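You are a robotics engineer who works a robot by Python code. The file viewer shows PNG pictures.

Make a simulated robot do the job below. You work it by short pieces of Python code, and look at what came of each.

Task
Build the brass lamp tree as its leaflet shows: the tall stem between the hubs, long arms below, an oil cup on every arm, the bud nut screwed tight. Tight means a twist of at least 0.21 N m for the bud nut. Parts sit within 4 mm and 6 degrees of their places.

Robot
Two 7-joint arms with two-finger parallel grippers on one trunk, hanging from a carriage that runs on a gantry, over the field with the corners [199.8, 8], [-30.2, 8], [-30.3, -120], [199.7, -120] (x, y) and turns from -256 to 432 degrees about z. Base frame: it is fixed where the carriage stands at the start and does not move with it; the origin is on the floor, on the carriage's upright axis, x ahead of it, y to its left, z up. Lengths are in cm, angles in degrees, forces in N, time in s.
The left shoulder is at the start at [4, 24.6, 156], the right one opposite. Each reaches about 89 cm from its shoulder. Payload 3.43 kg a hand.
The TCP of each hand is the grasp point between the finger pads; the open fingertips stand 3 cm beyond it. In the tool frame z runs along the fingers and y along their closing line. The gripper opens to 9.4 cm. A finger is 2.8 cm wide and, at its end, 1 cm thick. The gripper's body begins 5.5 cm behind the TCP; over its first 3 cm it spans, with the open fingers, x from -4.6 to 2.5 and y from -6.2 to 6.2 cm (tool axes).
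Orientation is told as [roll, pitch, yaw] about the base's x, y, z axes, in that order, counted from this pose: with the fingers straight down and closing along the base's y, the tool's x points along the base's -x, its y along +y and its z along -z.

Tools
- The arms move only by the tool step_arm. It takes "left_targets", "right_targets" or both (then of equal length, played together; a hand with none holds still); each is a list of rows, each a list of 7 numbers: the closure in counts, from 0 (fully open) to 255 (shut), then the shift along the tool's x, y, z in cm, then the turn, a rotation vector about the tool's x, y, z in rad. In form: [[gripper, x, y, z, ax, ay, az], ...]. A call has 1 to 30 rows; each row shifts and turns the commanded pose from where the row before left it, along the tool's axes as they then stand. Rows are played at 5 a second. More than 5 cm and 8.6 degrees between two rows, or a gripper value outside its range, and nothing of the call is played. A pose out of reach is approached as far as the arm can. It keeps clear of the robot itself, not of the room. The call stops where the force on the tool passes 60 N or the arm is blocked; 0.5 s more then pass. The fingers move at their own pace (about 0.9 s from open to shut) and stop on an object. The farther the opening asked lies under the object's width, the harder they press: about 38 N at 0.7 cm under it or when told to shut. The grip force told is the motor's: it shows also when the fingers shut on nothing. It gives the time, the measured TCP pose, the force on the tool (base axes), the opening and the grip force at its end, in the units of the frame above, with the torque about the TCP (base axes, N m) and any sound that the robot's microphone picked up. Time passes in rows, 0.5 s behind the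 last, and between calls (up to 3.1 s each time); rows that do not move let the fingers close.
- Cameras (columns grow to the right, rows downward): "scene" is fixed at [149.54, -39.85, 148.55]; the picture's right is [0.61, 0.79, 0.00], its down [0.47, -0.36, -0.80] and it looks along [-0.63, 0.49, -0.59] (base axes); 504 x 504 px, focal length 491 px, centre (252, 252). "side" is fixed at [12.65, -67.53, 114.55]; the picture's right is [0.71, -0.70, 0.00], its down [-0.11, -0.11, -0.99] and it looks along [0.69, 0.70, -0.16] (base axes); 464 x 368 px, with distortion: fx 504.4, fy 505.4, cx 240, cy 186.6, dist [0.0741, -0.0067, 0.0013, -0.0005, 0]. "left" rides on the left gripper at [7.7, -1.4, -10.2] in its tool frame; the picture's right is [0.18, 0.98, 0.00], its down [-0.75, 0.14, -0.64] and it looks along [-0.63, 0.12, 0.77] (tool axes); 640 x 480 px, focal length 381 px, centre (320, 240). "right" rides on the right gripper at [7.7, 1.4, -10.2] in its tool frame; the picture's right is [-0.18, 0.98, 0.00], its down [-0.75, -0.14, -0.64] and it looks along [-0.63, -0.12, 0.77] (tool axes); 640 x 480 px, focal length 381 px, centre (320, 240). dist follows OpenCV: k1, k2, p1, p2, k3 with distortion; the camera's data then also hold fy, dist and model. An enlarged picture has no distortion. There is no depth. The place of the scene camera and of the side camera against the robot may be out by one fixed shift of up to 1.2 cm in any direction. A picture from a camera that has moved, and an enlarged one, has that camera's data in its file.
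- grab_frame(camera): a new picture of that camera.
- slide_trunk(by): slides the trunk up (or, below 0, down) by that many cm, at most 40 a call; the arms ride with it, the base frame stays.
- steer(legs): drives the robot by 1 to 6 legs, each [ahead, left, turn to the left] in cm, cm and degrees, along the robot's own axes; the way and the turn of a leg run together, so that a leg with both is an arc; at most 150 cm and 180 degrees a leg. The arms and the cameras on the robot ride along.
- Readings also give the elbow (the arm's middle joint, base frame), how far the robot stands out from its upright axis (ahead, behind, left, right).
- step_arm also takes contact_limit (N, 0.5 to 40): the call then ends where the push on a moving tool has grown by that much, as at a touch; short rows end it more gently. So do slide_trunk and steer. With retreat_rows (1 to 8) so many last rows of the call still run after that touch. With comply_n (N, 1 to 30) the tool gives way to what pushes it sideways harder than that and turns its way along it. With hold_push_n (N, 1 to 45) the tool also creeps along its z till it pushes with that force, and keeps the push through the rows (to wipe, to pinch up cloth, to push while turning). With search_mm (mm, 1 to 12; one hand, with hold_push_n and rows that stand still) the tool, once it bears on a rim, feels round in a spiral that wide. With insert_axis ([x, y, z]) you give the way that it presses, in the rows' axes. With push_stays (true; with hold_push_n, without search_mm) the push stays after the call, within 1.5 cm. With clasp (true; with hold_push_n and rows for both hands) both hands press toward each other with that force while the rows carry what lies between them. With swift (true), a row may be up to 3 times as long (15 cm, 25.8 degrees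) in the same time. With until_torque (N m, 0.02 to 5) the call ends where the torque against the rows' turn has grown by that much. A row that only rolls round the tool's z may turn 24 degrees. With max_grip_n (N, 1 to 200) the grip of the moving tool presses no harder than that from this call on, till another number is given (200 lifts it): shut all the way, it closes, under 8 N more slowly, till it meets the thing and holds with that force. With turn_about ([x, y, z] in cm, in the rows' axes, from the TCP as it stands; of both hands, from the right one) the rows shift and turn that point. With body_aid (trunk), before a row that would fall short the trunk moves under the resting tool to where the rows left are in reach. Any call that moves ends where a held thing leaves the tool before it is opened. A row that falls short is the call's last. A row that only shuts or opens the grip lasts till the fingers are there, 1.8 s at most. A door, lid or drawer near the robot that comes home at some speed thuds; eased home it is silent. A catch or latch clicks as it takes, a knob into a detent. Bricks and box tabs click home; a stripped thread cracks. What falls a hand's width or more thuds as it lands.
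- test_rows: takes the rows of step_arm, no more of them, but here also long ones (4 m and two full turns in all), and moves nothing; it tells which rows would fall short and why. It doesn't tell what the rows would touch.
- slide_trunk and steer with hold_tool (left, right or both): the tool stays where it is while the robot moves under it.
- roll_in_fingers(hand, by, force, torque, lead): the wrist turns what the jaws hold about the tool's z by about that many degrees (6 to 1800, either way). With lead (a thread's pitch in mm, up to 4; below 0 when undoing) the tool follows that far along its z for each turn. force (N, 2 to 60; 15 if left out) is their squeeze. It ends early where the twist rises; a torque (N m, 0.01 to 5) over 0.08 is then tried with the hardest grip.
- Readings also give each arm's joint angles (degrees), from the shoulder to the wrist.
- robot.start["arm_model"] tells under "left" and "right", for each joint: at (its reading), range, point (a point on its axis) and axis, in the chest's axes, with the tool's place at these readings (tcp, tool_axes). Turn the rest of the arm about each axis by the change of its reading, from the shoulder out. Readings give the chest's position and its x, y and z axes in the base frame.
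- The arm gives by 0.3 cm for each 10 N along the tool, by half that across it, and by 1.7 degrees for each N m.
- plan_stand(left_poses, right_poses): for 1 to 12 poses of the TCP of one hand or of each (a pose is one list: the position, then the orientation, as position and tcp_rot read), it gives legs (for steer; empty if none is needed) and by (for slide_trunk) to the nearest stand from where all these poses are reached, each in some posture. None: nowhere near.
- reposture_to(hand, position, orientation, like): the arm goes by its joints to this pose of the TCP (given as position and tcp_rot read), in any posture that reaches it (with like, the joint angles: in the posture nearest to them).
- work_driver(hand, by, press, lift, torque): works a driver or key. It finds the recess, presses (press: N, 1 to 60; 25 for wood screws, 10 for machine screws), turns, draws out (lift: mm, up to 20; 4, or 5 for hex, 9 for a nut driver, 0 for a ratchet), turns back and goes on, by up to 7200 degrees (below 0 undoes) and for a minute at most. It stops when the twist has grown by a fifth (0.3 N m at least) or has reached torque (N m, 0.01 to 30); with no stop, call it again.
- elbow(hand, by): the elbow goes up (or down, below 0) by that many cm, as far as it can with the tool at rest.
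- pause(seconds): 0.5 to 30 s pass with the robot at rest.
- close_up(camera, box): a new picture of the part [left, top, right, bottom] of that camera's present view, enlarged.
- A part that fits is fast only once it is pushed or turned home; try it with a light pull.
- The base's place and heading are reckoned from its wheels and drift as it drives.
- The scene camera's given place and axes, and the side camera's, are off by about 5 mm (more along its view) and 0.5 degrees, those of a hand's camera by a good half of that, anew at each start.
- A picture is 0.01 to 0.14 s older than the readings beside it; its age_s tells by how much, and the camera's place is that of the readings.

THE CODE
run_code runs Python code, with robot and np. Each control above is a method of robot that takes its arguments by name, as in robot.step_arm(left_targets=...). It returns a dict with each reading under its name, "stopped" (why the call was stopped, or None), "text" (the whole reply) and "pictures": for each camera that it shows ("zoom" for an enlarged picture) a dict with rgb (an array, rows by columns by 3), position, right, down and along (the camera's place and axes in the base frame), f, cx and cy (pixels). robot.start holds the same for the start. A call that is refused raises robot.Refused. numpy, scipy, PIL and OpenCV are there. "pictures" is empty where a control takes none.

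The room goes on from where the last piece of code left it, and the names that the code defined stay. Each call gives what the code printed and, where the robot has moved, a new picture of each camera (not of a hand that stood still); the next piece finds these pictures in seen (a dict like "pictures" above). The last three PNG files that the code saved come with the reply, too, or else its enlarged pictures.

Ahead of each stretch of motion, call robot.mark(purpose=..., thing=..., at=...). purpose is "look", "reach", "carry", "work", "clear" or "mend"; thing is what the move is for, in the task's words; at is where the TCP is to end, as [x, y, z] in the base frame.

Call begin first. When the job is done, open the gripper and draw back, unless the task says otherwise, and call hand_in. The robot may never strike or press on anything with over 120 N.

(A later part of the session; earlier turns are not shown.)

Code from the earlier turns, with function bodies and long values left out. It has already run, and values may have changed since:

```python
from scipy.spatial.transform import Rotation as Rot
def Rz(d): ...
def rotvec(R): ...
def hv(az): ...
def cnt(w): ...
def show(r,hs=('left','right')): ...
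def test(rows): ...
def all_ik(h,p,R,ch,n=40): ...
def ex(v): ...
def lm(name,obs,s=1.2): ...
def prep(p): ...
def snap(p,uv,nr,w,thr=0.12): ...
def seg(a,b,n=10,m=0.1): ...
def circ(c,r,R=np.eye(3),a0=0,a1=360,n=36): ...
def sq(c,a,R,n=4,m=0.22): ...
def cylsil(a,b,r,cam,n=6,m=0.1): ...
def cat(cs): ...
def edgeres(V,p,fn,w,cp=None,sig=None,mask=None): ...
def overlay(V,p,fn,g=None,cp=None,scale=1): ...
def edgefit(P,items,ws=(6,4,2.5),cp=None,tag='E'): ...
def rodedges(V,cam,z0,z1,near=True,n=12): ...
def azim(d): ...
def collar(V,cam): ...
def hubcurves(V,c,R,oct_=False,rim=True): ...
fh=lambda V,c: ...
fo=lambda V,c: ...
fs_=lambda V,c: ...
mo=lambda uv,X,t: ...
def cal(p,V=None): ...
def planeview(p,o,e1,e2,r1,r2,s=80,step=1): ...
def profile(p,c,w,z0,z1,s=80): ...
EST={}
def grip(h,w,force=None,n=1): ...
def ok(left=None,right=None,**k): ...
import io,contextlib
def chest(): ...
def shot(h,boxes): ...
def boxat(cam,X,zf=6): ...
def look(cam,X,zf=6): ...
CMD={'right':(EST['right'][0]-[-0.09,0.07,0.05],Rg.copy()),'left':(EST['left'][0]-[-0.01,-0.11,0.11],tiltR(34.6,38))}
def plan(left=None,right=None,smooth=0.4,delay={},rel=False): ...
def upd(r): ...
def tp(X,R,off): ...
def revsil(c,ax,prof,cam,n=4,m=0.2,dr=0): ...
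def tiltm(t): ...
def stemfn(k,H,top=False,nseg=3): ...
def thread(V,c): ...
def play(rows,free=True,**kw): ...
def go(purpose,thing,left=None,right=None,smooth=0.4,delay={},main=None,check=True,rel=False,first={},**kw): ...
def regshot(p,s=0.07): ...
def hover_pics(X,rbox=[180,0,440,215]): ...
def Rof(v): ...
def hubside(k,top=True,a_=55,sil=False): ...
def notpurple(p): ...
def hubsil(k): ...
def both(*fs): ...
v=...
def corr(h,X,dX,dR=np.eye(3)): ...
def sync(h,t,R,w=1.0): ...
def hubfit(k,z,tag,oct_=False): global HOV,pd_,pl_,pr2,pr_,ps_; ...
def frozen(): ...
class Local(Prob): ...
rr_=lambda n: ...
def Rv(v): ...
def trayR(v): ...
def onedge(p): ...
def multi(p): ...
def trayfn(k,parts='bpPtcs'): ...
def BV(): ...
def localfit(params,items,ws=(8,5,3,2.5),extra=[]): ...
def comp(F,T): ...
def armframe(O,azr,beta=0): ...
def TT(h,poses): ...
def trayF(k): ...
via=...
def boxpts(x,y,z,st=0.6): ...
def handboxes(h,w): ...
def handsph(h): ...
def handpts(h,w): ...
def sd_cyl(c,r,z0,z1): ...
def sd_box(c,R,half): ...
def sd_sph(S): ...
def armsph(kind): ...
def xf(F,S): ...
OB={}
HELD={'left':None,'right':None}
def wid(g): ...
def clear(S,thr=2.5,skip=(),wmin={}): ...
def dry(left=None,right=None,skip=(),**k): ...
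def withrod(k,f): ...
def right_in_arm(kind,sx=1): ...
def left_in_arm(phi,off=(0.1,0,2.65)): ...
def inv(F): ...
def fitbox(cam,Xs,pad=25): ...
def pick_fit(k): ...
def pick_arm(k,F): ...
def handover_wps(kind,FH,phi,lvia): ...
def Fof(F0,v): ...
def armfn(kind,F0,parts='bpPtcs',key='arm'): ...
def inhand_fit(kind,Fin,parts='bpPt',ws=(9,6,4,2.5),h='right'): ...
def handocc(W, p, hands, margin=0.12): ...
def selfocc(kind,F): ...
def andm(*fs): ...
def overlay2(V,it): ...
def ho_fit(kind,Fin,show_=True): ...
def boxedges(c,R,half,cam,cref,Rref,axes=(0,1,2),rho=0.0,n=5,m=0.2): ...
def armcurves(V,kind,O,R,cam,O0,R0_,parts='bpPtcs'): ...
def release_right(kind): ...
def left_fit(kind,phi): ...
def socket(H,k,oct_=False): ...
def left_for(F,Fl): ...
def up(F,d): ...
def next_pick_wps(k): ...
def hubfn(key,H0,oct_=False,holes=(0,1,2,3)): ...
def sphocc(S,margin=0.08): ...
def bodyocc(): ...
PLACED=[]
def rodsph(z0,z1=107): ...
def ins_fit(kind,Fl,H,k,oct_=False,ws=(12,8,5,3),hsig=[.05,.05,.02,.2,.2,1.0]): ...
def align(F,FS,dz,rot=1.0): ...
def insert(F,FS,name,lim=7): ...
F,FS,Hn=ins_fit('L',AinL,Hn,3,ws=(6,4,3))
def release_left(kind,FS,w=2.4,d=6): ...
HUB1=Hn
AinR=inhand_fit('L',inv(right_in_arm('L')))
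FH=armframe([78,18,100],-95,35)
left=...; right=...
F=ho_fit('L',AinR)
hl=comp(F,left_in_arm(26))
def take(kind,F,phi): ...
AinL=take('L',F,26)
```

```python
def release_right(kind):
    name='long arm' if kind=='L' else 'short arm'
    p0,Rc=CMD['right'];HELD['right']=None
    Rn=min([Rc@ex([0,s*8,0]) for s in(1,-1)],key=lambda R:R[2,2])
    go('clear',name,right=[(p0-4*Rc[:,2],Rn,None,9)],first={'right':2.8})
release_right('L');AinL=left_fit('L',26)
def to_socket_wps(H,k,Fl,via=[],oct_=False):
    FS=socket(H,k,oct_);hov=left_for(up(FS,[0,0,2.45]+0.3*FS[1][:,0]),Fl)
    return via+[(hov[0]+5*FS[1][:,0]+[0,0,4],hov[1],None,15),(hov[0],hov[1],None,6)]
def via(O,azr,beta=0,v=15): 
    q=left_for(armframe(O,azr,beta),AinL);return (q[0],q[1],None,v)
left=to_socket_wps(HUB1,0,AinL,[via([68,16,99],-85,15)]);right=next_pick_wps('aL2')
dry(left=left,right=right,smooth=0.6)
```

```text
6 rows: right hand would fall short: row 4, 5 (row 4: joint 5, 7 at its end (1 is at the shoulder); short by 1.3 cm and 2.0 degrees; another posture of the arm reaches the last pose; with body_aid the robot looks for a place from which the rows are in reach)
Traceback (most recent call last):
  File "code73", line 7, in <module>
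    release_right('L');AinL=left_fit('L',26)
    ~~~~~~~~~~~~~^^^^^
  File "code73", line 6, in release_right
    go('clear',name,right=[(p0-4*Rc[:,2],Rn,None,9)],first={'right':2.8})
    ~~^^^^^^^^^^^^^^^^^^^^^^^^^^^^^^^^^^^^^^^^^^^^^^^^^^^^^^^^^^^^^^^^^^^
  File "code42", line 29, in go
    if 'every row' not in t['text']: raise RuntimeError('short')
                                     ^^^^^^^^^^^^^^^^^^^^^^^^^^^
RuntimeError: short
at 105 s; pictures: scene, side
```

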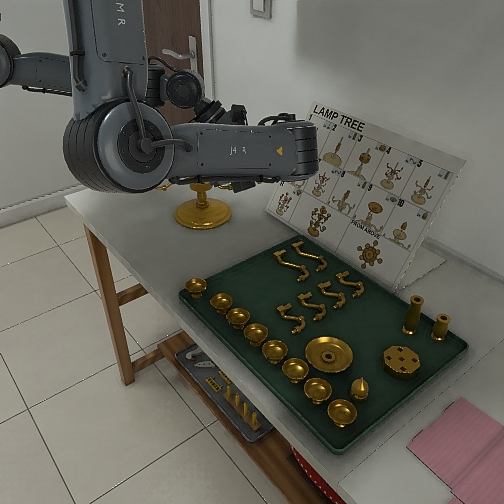

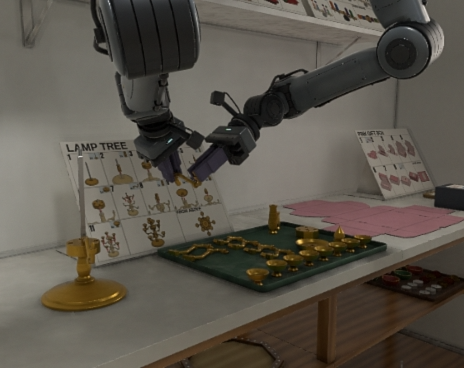

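```python
def release_right(kind):
    name='long arm' if kind=='L' else 'short arm'
    p0,Rc=CMD['right'];HELD['right']=None
    go('clear',name,right=[(p0-3.6*Rc[:,2],Rc@ex([0,0,-10]),None,8)],first={'right':2.8})
release_right('L');AinL=left_fit('L',26)
def to_socket_wps(H,k,Fl,via=[],oct_=False):
    FS=socket(H,k,oct_);hov=left_for(up(FS,[0,0,2.45]+0.3*FS[1][:,0]),Fl)
    return via+[(hov[0]+5*FS[1][:,0]+[0,0,4],hov[1],None,15),(hov[0],hov[1],None,6)]
def via(O,azr,beta=0,v=15): 
    q=left_for(armframe(O,azr,beta),AinL);return (q[0],q[1],None,v)
left=to_socket_wps(HUB1,0,AinL,[via([68,16,99],-85,15)]);right=next_pick_wps('aL2')
dry(left=left,right=right,smooth=0.6)
```

```text
6 rows: every row is in reach
t 106.9 stopped: None chest [64.84, -18.34, 156.1]
right [81.01, 8.32, 105.4] [13.9, 53.7, 11.9] F [0.4, 0.0, 1.0] T [0.01, -0.01, -0.01] w 2.77 0.1 q [-25.4, 29.5, 2.2, 105.6, -71.2, -5.3, 168.3] el [106.79, -21.0, 128.12]
  > right joints allow a turn about the tool's z of: [0.0, -360.0]
 est-cmd right [-0.06  0.11  0.07] [-0.02 -0.08 -0.1 ]
edges n/rms px: [(70, 1.17), (28, 1.15), (30, 1.02)]
  R34 [ 0.02 -0.01 -0.04 -0.04  0.02  0.05] [0.05 0.05 0.05 0.1  0.1  0.09]
  L34 [-0.02  0.01  0.04  0.02 -0.03 -0.06] [0.05 0.05 0.05 0.1  0.1  0.09]
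  arm [-0.02  0.07  0.02 -0.47  0.49 -0.09] [0.05 0.06 0.05 0.14 0.19 0.1 ]
arm in left [0.51 0.02 3.61] nominal [0.55 0.   3.58] turn [-0.55  0.46 -0.04]
21 rows: every row is in reach
clearances: [((0.62, 20), ('l', 'fing', 'rod')), ((0.67, 20), ('l', 'held', 'hub')), ((1.16, 20), ('l', 'held', 'rod')), ((1.48, 23), ('l', 'body', 'rod')), ((2.11, 23), ('l', 'held', 'placed1')), ((2.23, 23), ('r', 'fing', 'aL2'))]
at 107 s; pictures: scene, right, side, a.png
```

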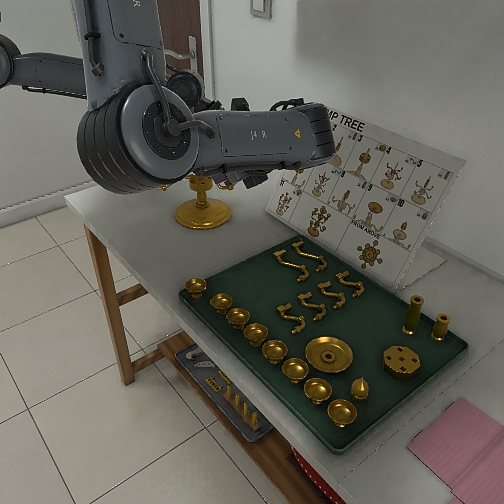

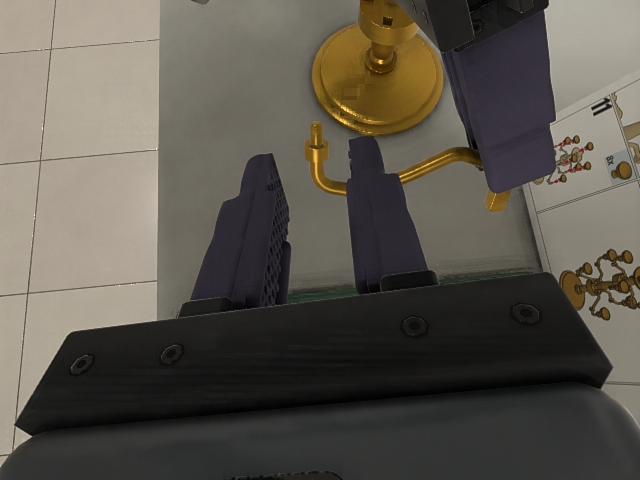

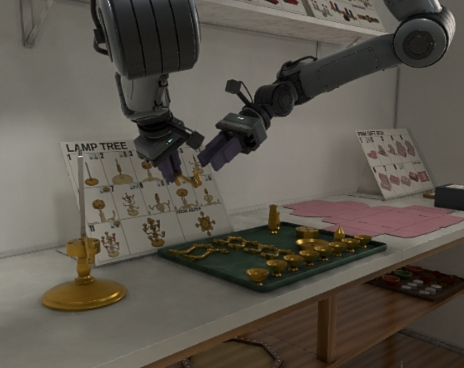

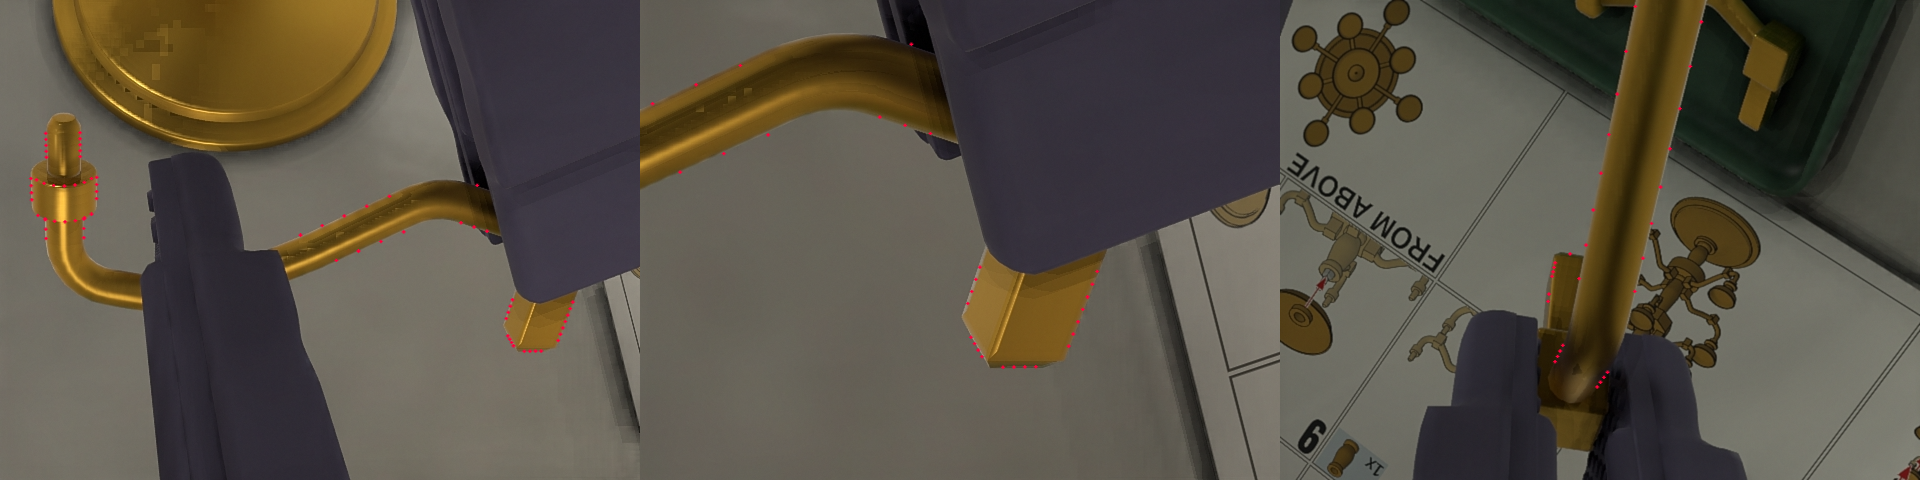

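```python
r=go('carry','long arm',left=left,right=right,smooth=0.6,main='left')
F,FS,Hn=ins_fit('L',AinL,HUB1,0)
```

```text
21 rows: every row is in reach
t 112.4 stopped: None chest [64.92, -18.34, 156.04]
left [59.53, 15.76, 96.04] [-0.2, -26.5, 159.8] F [0.6, 0.4, 1.1] T [0.05, 0.0, -0.02] w 1.09 37.8 q [19.0, 4.2, -79.6, 72.6, 42.0, -94.2, 98.0] el [39.62, -4.68, 124.26]
right [92.58, 17.96, 86.64] [-0.1, -0.3, 90.2] F [0.0, 0.0, -0.5] T [0.03, 0.01, -0.02] w 2.77 0.0 q [12.0, 37.0, -47.5, 71.0, -45.7, -40.1, 87.5] el [106.95, -2.83, 128.9]
  > left joints allow a turn about the tool's z of: [360.0, -100.0]
  > right joints allow a turn about the tool's z of: [210.0, -320.0]
 est-cmd left [-0.14  0.    0.02] [-0.22  0.15  0.28]
 est-cmd right [-0.01 -0.11  0.07] [ 0.2  -0.07 -0.17]
edges n/rms px: [(76, 1.18), (35, 1.11), (72, 0.69), (76, 0.62), (21, 0.34), (46, 0.74), (73, 0.86)]
  L35 [ 0.02 -0.08  0.03 -0.1   0.03 -0.11] [0.02 0.01 0.01 0.09 0.09 0.07]
  arm [ 0.12 -0.08  0.1   0.66 -0.28 -0.31] [0.01 0.01 0.01 0.13 0.09 0.08]
  H [ 56.29  17.15  90.13   0.36  -0.06 -20.41] [0.01 0.01 0.01 0.1  0.1  0.12]
in socket frame: O [ 0.3  -0.09  2.56] tip [ 0.3  -0.08  0.76] turn [0.46 0.03 0.05]
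est-cmd [-0.12 -0.08  0.05] arm in left [ 0.56 -0.01  3.51]
at 112 s; pictures: scene, right, left, side, a.png
```

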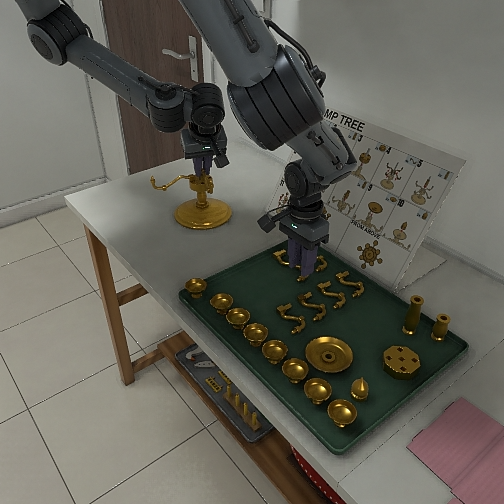

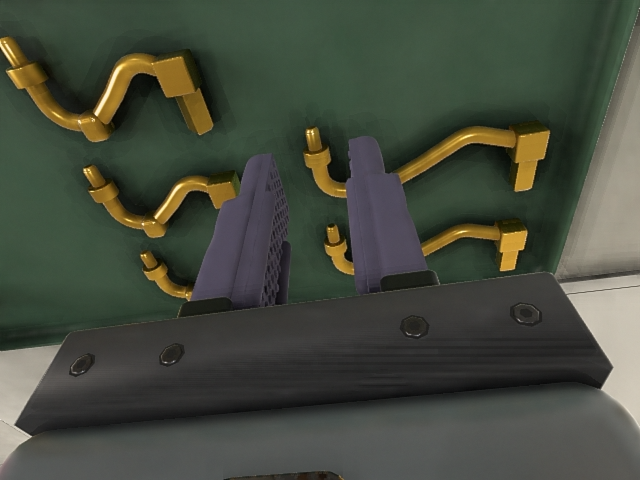

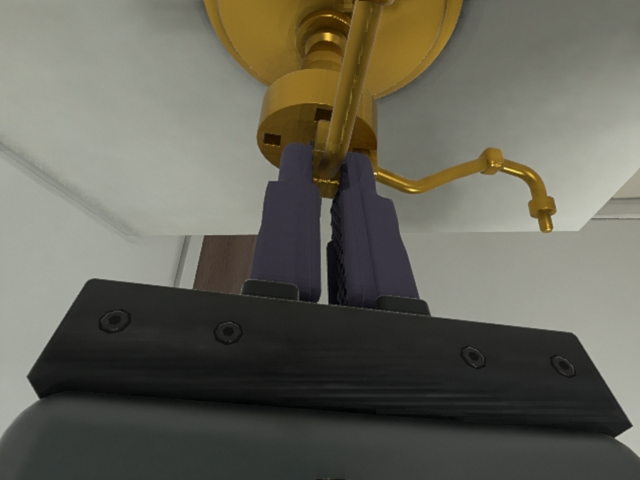

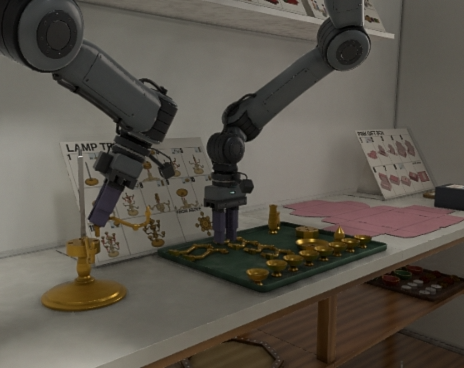

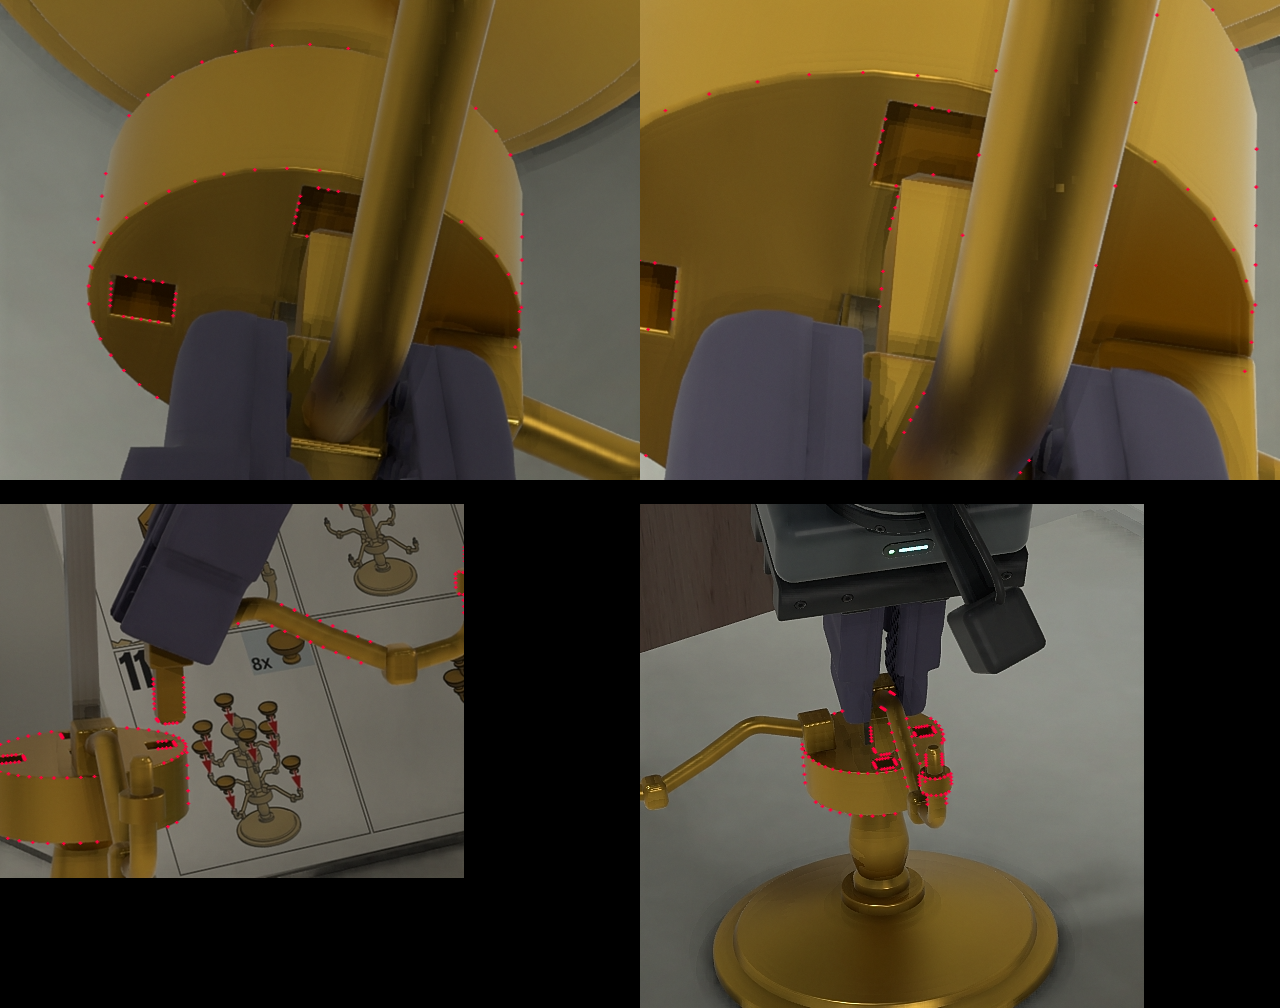

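```python
def seat(kind,F,FS,Hn,k,oct_=False):
    global AinL
    name='long arm' if kind=='L' else 'short arm'
    AinL=comp(inv(EST['left']),F)
    p,R=align(F,FS,0.25,0.7)
    go('carry',name,left=[(p,R,None,2.0)],check=False)
    F,FS,Hn=ins_fit(kind,AinL,Hn,k,oct_,ws=(8,5,3))
    rel=comp(inv(FS),F);tip=rel[0]+rel[1]@[0,0,-1.8]
    assert np.linalg.norm(tip[:2])<0.2,'off'
    insert(F,FS,name)
    return ins_fit(kind,AinL,Hn,k,oct_,ws=(6,4,3))
F,FS,Hn=seat('L',F,FS,Hn,0)
```

```text
t 113.6 stopped: None chest [64.91, -18.34, 156.04]
left [59.48, 15.98, 95.61] [0.3, -26.7, 159.5] F [0.7, -0.1, -0.3] T [0.02, 0.02, 0.01] w 1.09 37.8 q [18.7, 3.5, -78.6, 70.8, 41.4, -93.2, 97.6] el [40.35, -4.74, 123.8]
  > left joints allow a turn about the tool's z of: [360.0, -100.0]
 est-cmd left [0.03 0.01 0.04] [-0.28  0.35  0.23]
edges n/rms px: [(70, 1.09), (29, 1.52), (67, 0.92), (63, 1.07), (22, 0.46), (54, 1.11), (76, 0.96)]
  L36 [-0.06 -0.09 -0.03 -0.07  0.1  -0.21] [0.01 0.01 0.01 0.09 0.09 0.07]
  arm [-0.09 -0.08 -0.05  0.03  0.16 -0.23] [0.01 0.01 0.01 0.14 0.11 0.09]
  H [ 56.27  17.15  90.13   0.41   0.06 -20.42] [0.01 0.01 0.01 0.1  0.1  0.13]
in socket frame: O [0.06 0.02 2.  ] tip [0.05 0.03 0.2 ] turn [ 0.08  0.34 -0.16]
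est-cmd [-0.03 -0.08  0.01] arm in left [ 0.54 -0.01  3.54]
t 115.8 stopped: stopped in row 7 (left hand): the force on the tool changed by as much as was asked; the commanded pose now lies on the row's line, as far along as the tool got chest [64.91, -18.34, 156.04]
left [59.49, 15.99, 93.58] [0.3, -26.7, 159.5] F [-0.4, -0.6, 1.1] T [0.01, 0.04, 0.0] w 1.09 38.4 q [17.0, 1.5, -76.3, 66.1, 40.1, -89.1, 97.5] el [41.42, -5.49, 123.91]
  > left joints allow a turn about the tool's z of: [360.0, -70.0]
  > stopped in row 7 (left hand): the force on the tool changed by as much as was asked; the commanded pose now lies on the row's line, as far along as the tool got
 est-cmd left [ 0.06 -0.03 -0.01] [-0.27  0.38  0.28]
left to go 0.07505040768675997
edges n/rms px: [(42, 0.91), (14, 1.19), (60, 0.71), (38, 0.71), (14, 0.51), (32, 0.82), (59, 0.63)]
  L37 [-0.03 -0.01 -0.01 -0.11 -0.   -0.1 ] [0.02 0.01 0.01 0.1  0.1  0.07]
  arm [-0.07 -0.01 -0.04 -0.06  0.09 -0.03] [0.01 0.01 0.01 0.21 0.14 0.09]
  H [ 56.27  17.16  90.13   0.11   0.04 -20.63] [0.01 0.01 0.01 0.11 0.11 0.28]
in socket frame: O [0.04 0.05 0.05] tip [ 0.04  0.05 -1.75] turn [0.02 0.27 0.31]
est-cmd [ 0.02 -0.03 -0.01] arm in left [0.54 0.   3.55]
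at 116 s; pictures: scene, left, side, a.png
```

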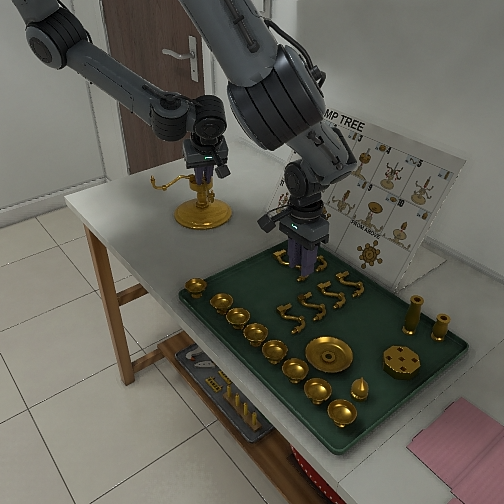

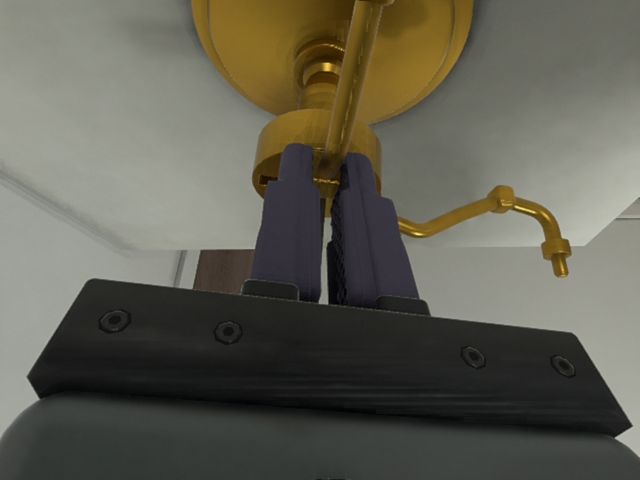

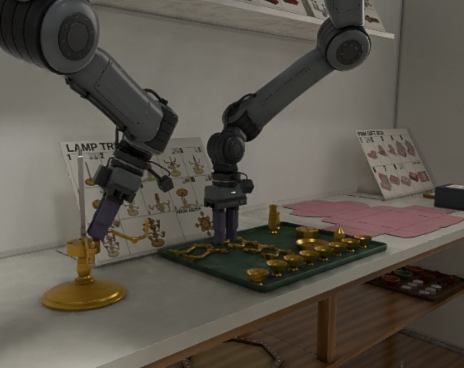

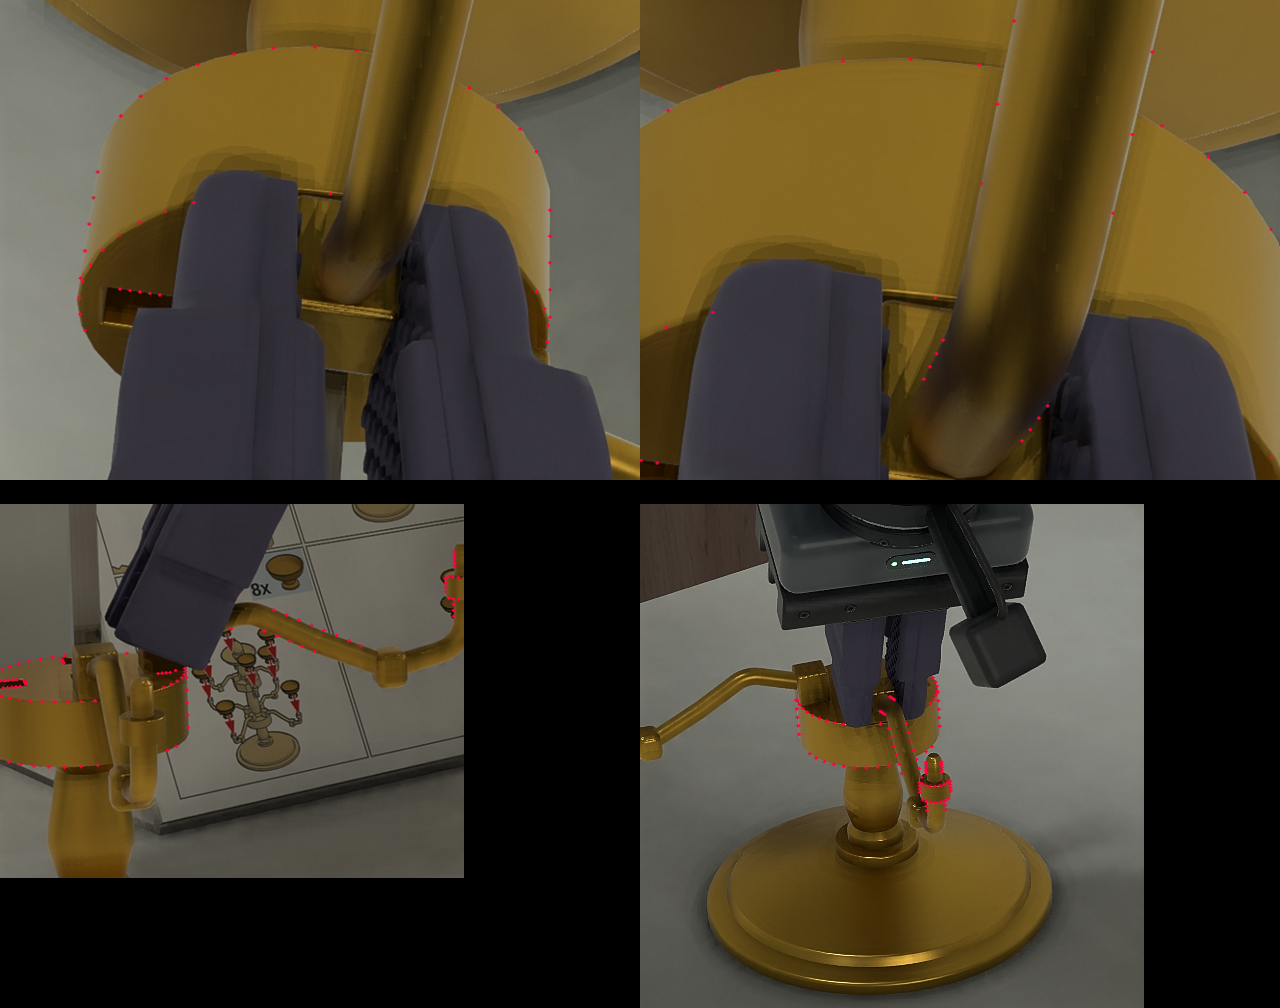

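```python
HUB1=Hn
release_left('L',FS,2.0)
F=pick_fit('aL2');pick_arm('aL2',F)
AinR=inhand_fit('L',inv(right_in_arm('L')));print(AinR[0])
FH=armframe([78,18,100],-105,35);hl=comp(FH,left_in_arm(26))
vv=via([66,13,102],-75,10,16)
left,right=handover_wps('L',FH,26,[(vv[0],vv[1],cnt(3.0),16)])
dry(left=left,right=right,smooth=0.6,delay={'left':3})
```

```text
6 rows: every row is in reach
t 117.8 stopped: None chest [64.91, -18.34, 156.04]
left [61.83, 15.06, 98.91] [0.3, -26.8, 159.6] F [0.0, -0.3, -0.5] T [0.0, -0.02, 0.02] w 1.99 0.0 q [22.4, 3.2, -84.5, 75.8, 43.9, -101.1, 99.5] el [40.24, -2.66, 124.5]
  > left joints allow a turn about the tool's z of: [360.0, -100.0]
 est-cmd left [-0.03 -0.08 -0.05] [-0.28  0.44  0.34]
edges n/rms px: [(112, 0.88)]
  R38 [-0.06  0.04 -0.   -0.01  0.01 -0.01] [0.03 0.03 0.03 0.1  0.09 0.09]
  aL2 [83.16 20.25 80.95  0.25 -0.    0.41] [0.03 0.03 0.03 0.27 0.18 0.15]
est [92.56 18.02 86.62] cmd [92.64 18.12 86.55]
6 rows: every row is in reach
t 119.3 stopped: None chest [64.91, -18.34, 156.04]
right [92.56, 18.13, 83.59] [-0.1, -0.3, 90.2] F [0.0, 0.4, -0.4] T [0.0, 0.03, 0.01] w 2.77 0.0 q [13.3, 33.6, -49.5, 62.8, -40.7, -37.1, 82.4] el [105.2, -2.47, 127.54]
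  > right joints allow a turn about the tool's z of: [210.0, -320.0]
 est-cmd right [-0.18 -0.1   0.11] [ 0.21 -0.19 -0.39]
t 120.5 stopped: None chest [64.91, -18.34, 156.04]
right [92.56, 18.14, 83.6] [-0.1, -0.3, 90.2] F [1.4, -0.4, 1.4] T [0.02, -0.03, 0.05] w 1.07 26.5 q [13.3, 33.6, -49.5, 62.8, -40.7, -37.1, 82.4] el [104.99, -2.55, 127.51]
  > right joints allow a turn about the tool's z of: [210.0, -320.0]
 est-cmd right [-0.17 -0.09  0.12] [ 0.23 -0.19 -0.39]
edges n/rms px: [(79, 0.88)]
  R40 [-0. -0.  0. -0.  0.  0.] [0. 0. 0. 0. 0. 0.]
  arm [ 0.01 -0.01  0.02 -0.21  0.57  0.59] [0.01 0.02 0.02 0.5  0.33 0.28]
[-2.19  9.47  2.58]
22 rows: every row is in reach
clearances: [((-0.18, 0), ('r', 'held', 'table')), ((0.2, 0), ('r', 'fing', 'table')), ((1.61, 0), ('r', 'held', 'aL3')), ((1.94, 24), ('r', 'held', 'otherhand')), ((2.4, 1), ('r', 'fing', 'aS2'))]
at 121 s; pictures: scene, right, left, side, a.png
```

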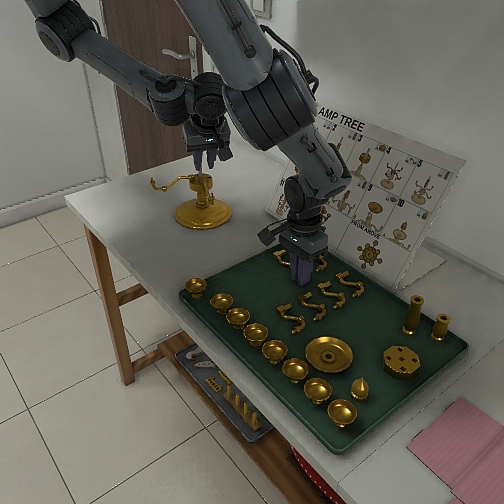

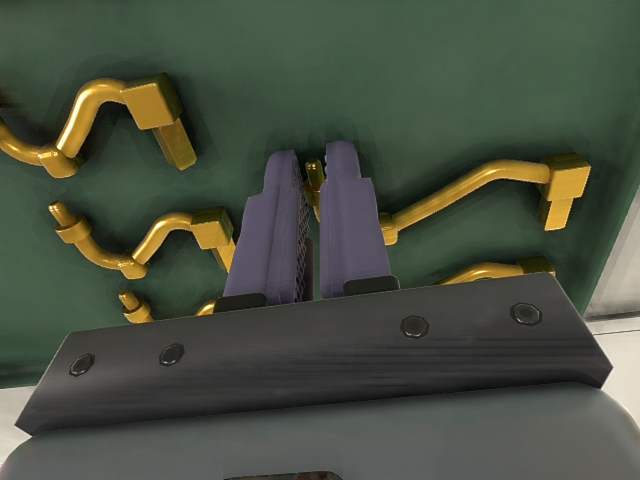

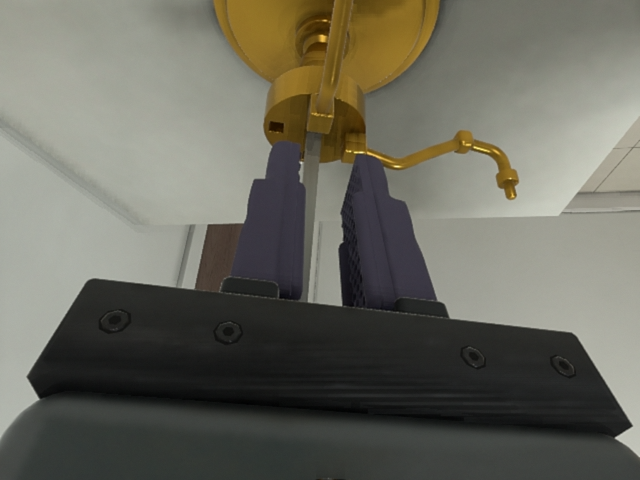

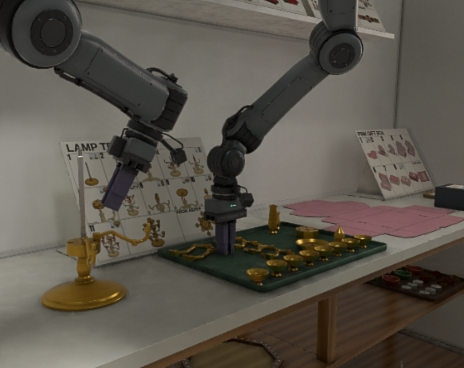

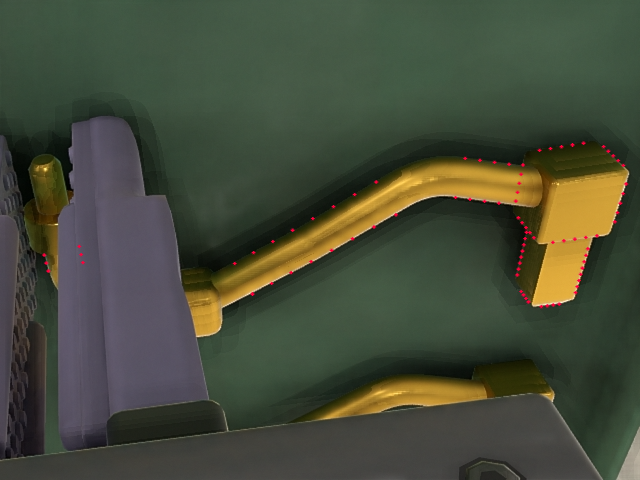

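```python
r=go('carry','long arm',left=left,right=right,smooth=0.6,delay={'left':3})
F=ho_fit('L',AinR)
hl=comp(F,left_in_arm(26));print(EST['left'][1].T@(hl[0]-EST['left'][0]),np.degrees(rotvec(EST['left'][1].T@hl[1])))
```

```text
22 rows: every row is in reach
t 125.4 stopped: None chest [64.91, -18.34, 156.05]
left [73.63, 16.43, 105.27] [-37.5, -20.9, 90.5] F [-0.5, -0.7, -0.5] T [0.01, -0.01, -0.02] w 2.99 0.1 q [1.8, 8.9, -44.3, 96.1, -32.2, -45.2, 68.4] el [36.91, -13.3, 122.07]
right [76.37, 8.35, 103.37] [0.2, 55.1, -15.3] F [0.0, -0.3, -0.7] T [-0.04, -0.02, 0.01] w 1.07 26.9 q [-28.8, 13.0, 7.1, 105.2, -68.4, -16.5, 172.4] el [98.14, -24.67, 125.71]
  > left joints allow a turn about the tool's z of: [330.0, -70.0]
  > right joints allow a turn about the tool's z of: [0.0, -360.0]
 est-cmd left [-0.09  0.03 -0.14] [-0.17  0.37 -0.05]
 est-cmd right [-0.03 -0.2   0.07] [ 0.13  0.1  -0.38]
edges n/rms px: [(73, 1.01), (50, 1.19)]
  R41 [-0.01  0.01 -0.01 -0.04  0.04  0.08] [0.05 0.06 0.05 0.1  0.1  0.09]
  L41 [ 0.01 -0.01  0.01  0.04 -0.04 -0.08] [0.05 0.06 0.05 0.1  0.1  0.09]
  arm [-0.06  0.05 -0.1  -0.15  0.18  0.37] [0.05 0.06 0.06 0.21 0.19 0.12]
arm in right [-2.23  9.49  2.66] [-2.19  9.47  2.58]
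[ 0.14 -0.2   3.38] [ 0.07 -0.75  0.58]
at 125 s; pictures: scene, right, left, side, a.png
```

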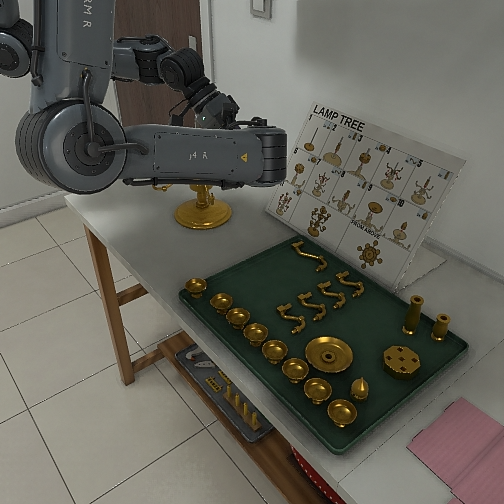

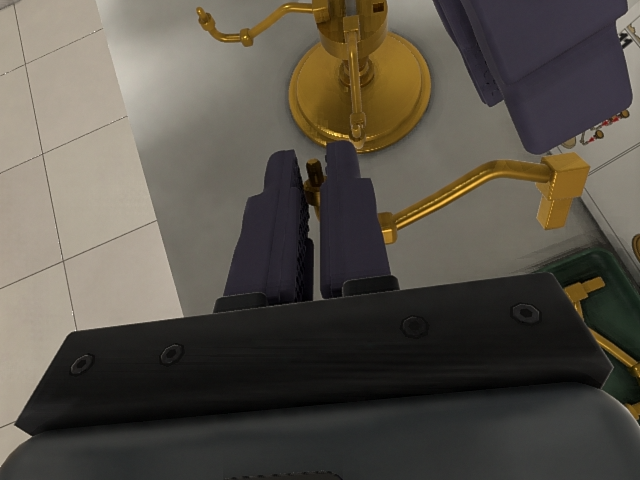

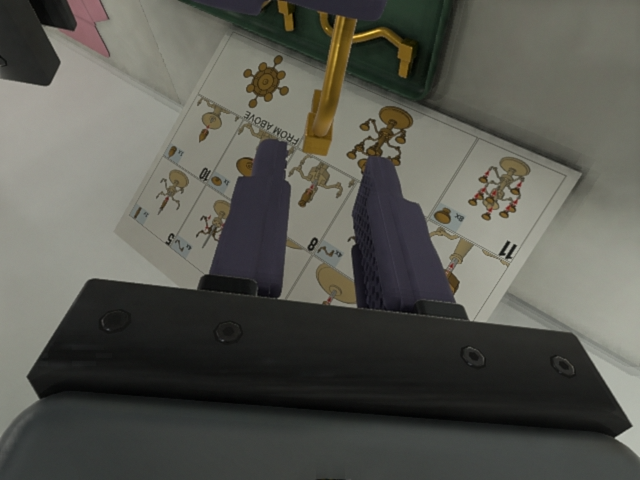

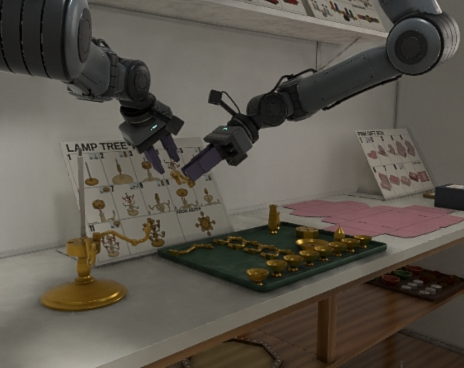

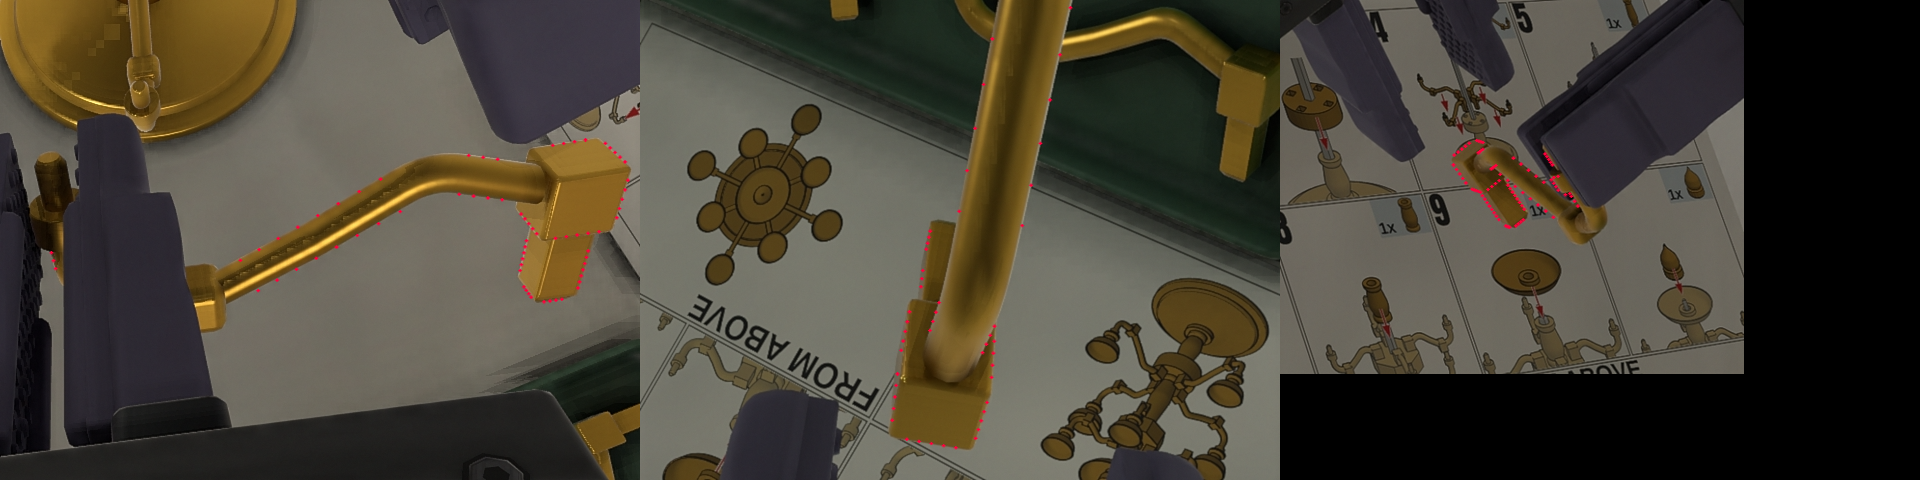

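```python
AinL=take('L',F,26)
cx,cy=HUB1[:2]
def around(az,rad,z,azr=None,v=16): return via(np.array([cx,cy,z])+rad*hv(az),az if azr is None else azr,0,v)
left=to_socket_wps(HUB1,1,AinL,[via([66,10,99],-120,12,18),around(-110,8.5,98.5,-155),around(-165,8,98,-195),around(-220,8,97.5,-235)]);right=next_pick_wps('aL3')
dry(left=left,right=right,smooth=0.6)
```

```text
t 126.9 stopped: None chest [64.92, -18.34, 156.06]
left [75.86, 17.11, 103.04] [-37.7, -21.9, 90.6] F [1.8, -0.6, 0.2] T [-0.02, -0.01, 0.0] w 2.99 0.0 q [3.6, 6.1, -47.6, 89.1, -25.8, -41.8, 63.7] el [38.28, -12.44, 122.24]
  > left joints allow a turn about the tool's z of: [330.0, -60.0]
 est-cmd left [ 0.02 -0.05  0.  ] [-0.11  0.22  0.02]
t 127.6 stopped: None chest [64.91, -18.34, 156.06]
left [75.86, 17.1, 103.03] [-37.5, -21.8, 90.6] F [-0.4, 0.4, -0.4] T [0.01, -0.02, -0.03] w 1.1 37.7 q [3.6, 6.1, -47.6, 89.1, -25.8, -41.8, 63.7] el [38.28, -12.44, 122.24]
  > left joints allow a turn about the tool's z of: [330.0, -60.0]
 est-cmd left [ 0.01 -0.07 -0.02] [-0.16  0.33  0.06]
t 127.6 stopped: None chest [64.91, -18.34, 156.06]
right [76.38, 8.35, 103.37] [0.2, 55.1, -15.1] F [0.8, 0.4, -0.4] T [-0.04, 0.0, -0.02] w 1.07 26.4 q [-28.8, 13.1, 7.0, 105.2, -68.4, -16.5, 172.4] el [98.14, -24.67, 125.71]
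  > left joints allow a turn about the tool's z of: [330.0, -60.0]
6 rows: every row is in reach
t 129.7 stopped: None chest [64.91, -18.34, 156.06]
right [79.13, 7.87, 105.46] [14.2, 53.5, 2.1] F [0.4, -0.8, -0.8] T [0.04, -0.01, -0.01] w 2.78 0.1 q [-31.4, 17.1, 9.7, 109.8, -70.2, -13.4, 166.7] el [100.58, -25.66, 126.81]
  > right joints allow a turn about the tool's z of: [10.0, -360.0]
 est-cmd right [-0.11  0.04  0.16] [ 0.17 -0.28 -0.2 ]
edges n/rms px: [(70, 1.08), (31, 0.92), (32, 0.7)]
  R44 [-0.02 -0.05 -0.   -0.05  0.02  0.05] [0.05 0.05 0.05 0.1  0.1  0.09]
  L44 [ 0.02  0.05  0.    0.04 -0.02 -0.04] [0.05 0.05 0.05 0.1  0.1  0.09]
  arm [ 0.04  0.1   0.    0.21  0.12 -1.03] [0.05 0.05 0.05 0.14 0.18 0.1 ]
arm in left [ 0.51 -0.    3.6 ] nominal [0.55 0.   3.58] turn [0.24 0.46 0.87]
18 rows: left hand would fall short: row 14, 15, 16 (row 14: joint 3 at its end (1 is at the shoulder); short by 1.2 cm and 7.0 degrees; another posture of the arm reaches the last pose; with body_aid the robot looks for a place from which the rows are in reach)
clearances: [((0.68, 34), ('l', 'held', 'hub')), ((0.69, 34), ('l', 'fing', 'rod')), ((1.23, 37), ('l', 'held', 'rod')), ((1.53, 34), ('l', 'body', 'rod')), ((2.11, 37), ('l', 'held', 'placed2')), ((2.23, 20), ('r', 'fing', 'aL3'))]
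at 130 s; pictures: scene, right, left, side, a.png
```

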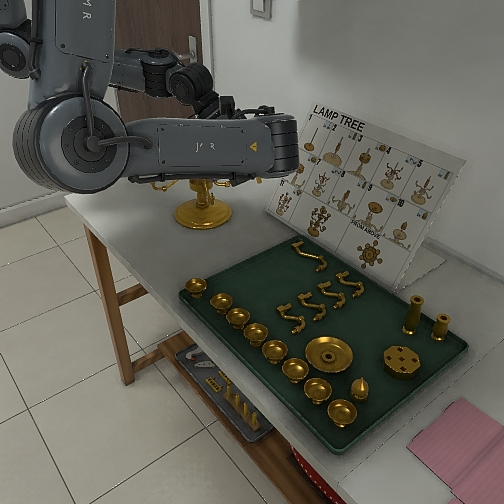

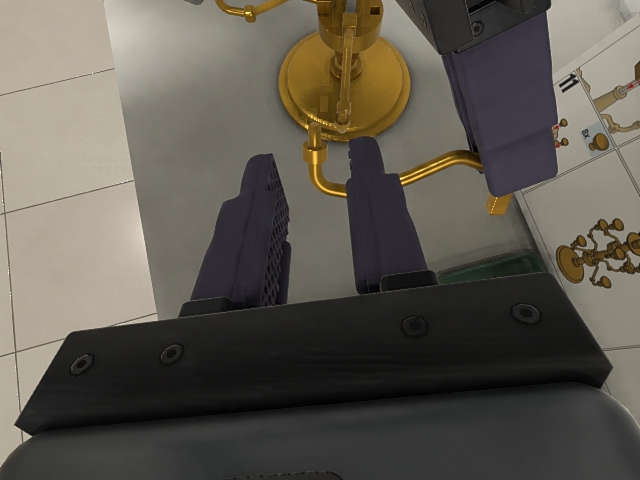

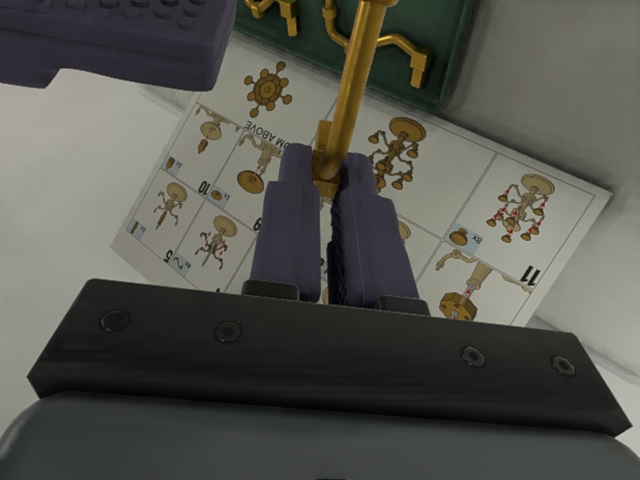

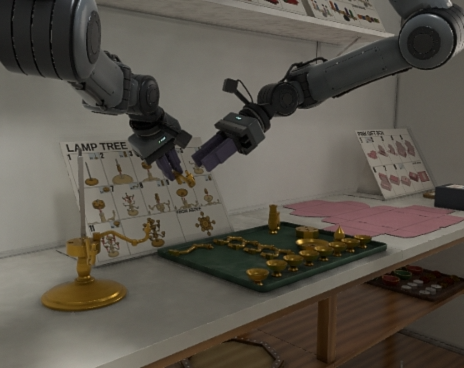

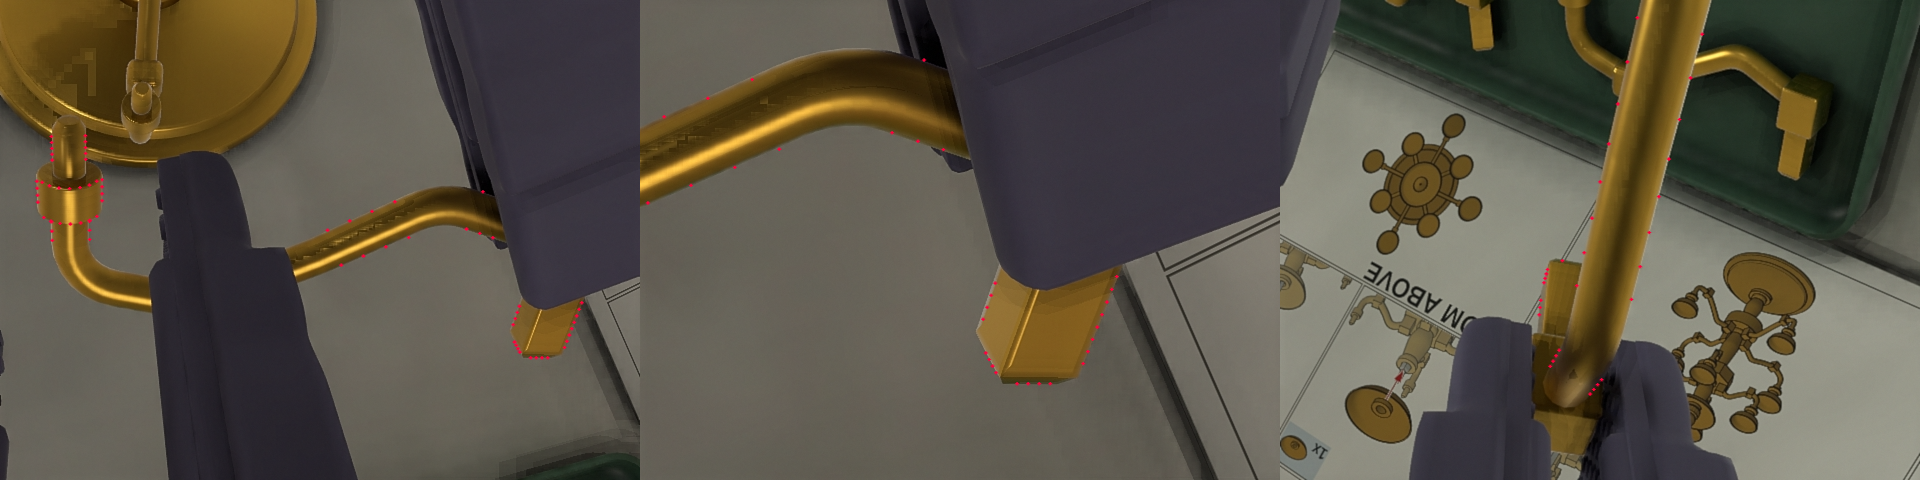

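```python
FS=socket(HUB1,1);ins=left_for(FS,AinL);hov=left_for(up(FS,[0,0,2.45]+0.3*FS[1][:,0]),AinL);pre=(hov[0]+5*FS[1][:,0]+[0,0,4],hov[1])
for nm,P_ in[('ins',ins),('pre',pre)]:
    print(nm)
    for q,e in all_ik('left',*P_,chest(),60): print(q.round(),e.round())
def okL(left,**k):
    rows,S=plan(left=left,**k)
    with contextlib.redirect_stdout(io.StringIO()): t=test(rows)
    return len(rows['left']),t['text'].split('\n')[0][:150]
def viaT(az,rad,z,azr,dphi,v=16):
    q=left_for((np.array([cx,cy,z])+rad*hv(az),Rz(azr)@ex([0,dphi,0])),AinL);return (q[0],q[1],None,v)
end=[(hov[0],hov[1],None,6),(ins[0],ins[1],None,6)]
for dphi in(0,-10,-20):
  for z in(96,98):
    L_=[via([66,10,99],-120,12,18),around(-110,8.5,98.5,-155),viaT(-165,8,z,-195,dphi),viaT(-220,7,z,-245,dphi),(hov[0]+3*FS[1][:,0]+[0,0,z-95],hov[1],None,15)]+end
    print(dphi,z,okL(L_,smooth=0.6))
```

```text
ins
[ 27. -20. -25.  29.  51. -87. 138.] [ 52.   1. 129.]
[ 23. -16. -29.  38.  38. -93. 150.] [ 50.  -0. 128.]
[  45.  -15.  -38.    4.  -58.  -66. -121.] [ 49.   9. 135.]
[  21.  -12.  -24.   46.   -7.  -96. -170.] [ 47.  -2. 126.]
[  34.  -11.  -24.   25.  -54.  -84. -127.] [ 46.   5. 130.]
[  27.  -11.  -20.   35.  -43.  -91. -138.] [ 46.   2. 128.]
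pre
[ 34. -21. -30.  30.  50. -98. 140.] [ 52.   4. 132.]
[  51.  -17.  -25.    4.  -58.  -78. -123.] [ 49.  11. 138.]
[  46.  -15.  -20.   14.  -59.  -86. -123.] [ 48.  10. 136.]
[  28.  -15.  -28.   45.   17. -103.  170.] [ 49.   2. 129.]
[  34.  -15.  -13.   34.  -45. -100. -138.] [ 48.   5. 131.]
0 96 (35, 'left hand would fall short: row 14, 15, 16, 17, 18 (row 14: joint 3 at its end (1 is at the shoulder); short by 0.7 cm and 4.0 degrees; another postur')
0 98 (36, 'left hand would fall short: row 15, 17, 18 (row 15: joint 3 at its end (1 is at the shoulder); short by 0.8 cm and 3.0 degrees; another posture of the')
-10 96 (35, 'every row is in reach')
-10 98 (36, 'left hand would fall short: row 15, 17, 18 (row 15: joint 2, 3 at its end (1 is at the shoulder); short by 0.4 cm and 1.0 degrees; another posture of ')
-20 96 (36, 'every row is in reach')
-20 98 (37, 'left hand would fall short: row 17, 18, 19 (row 17: joint 3 at its end (1 is at the shoulder); short by 1.2 cm and 0.0 degrees; another posture of the')
at 130 s; pictures: scene, side
```

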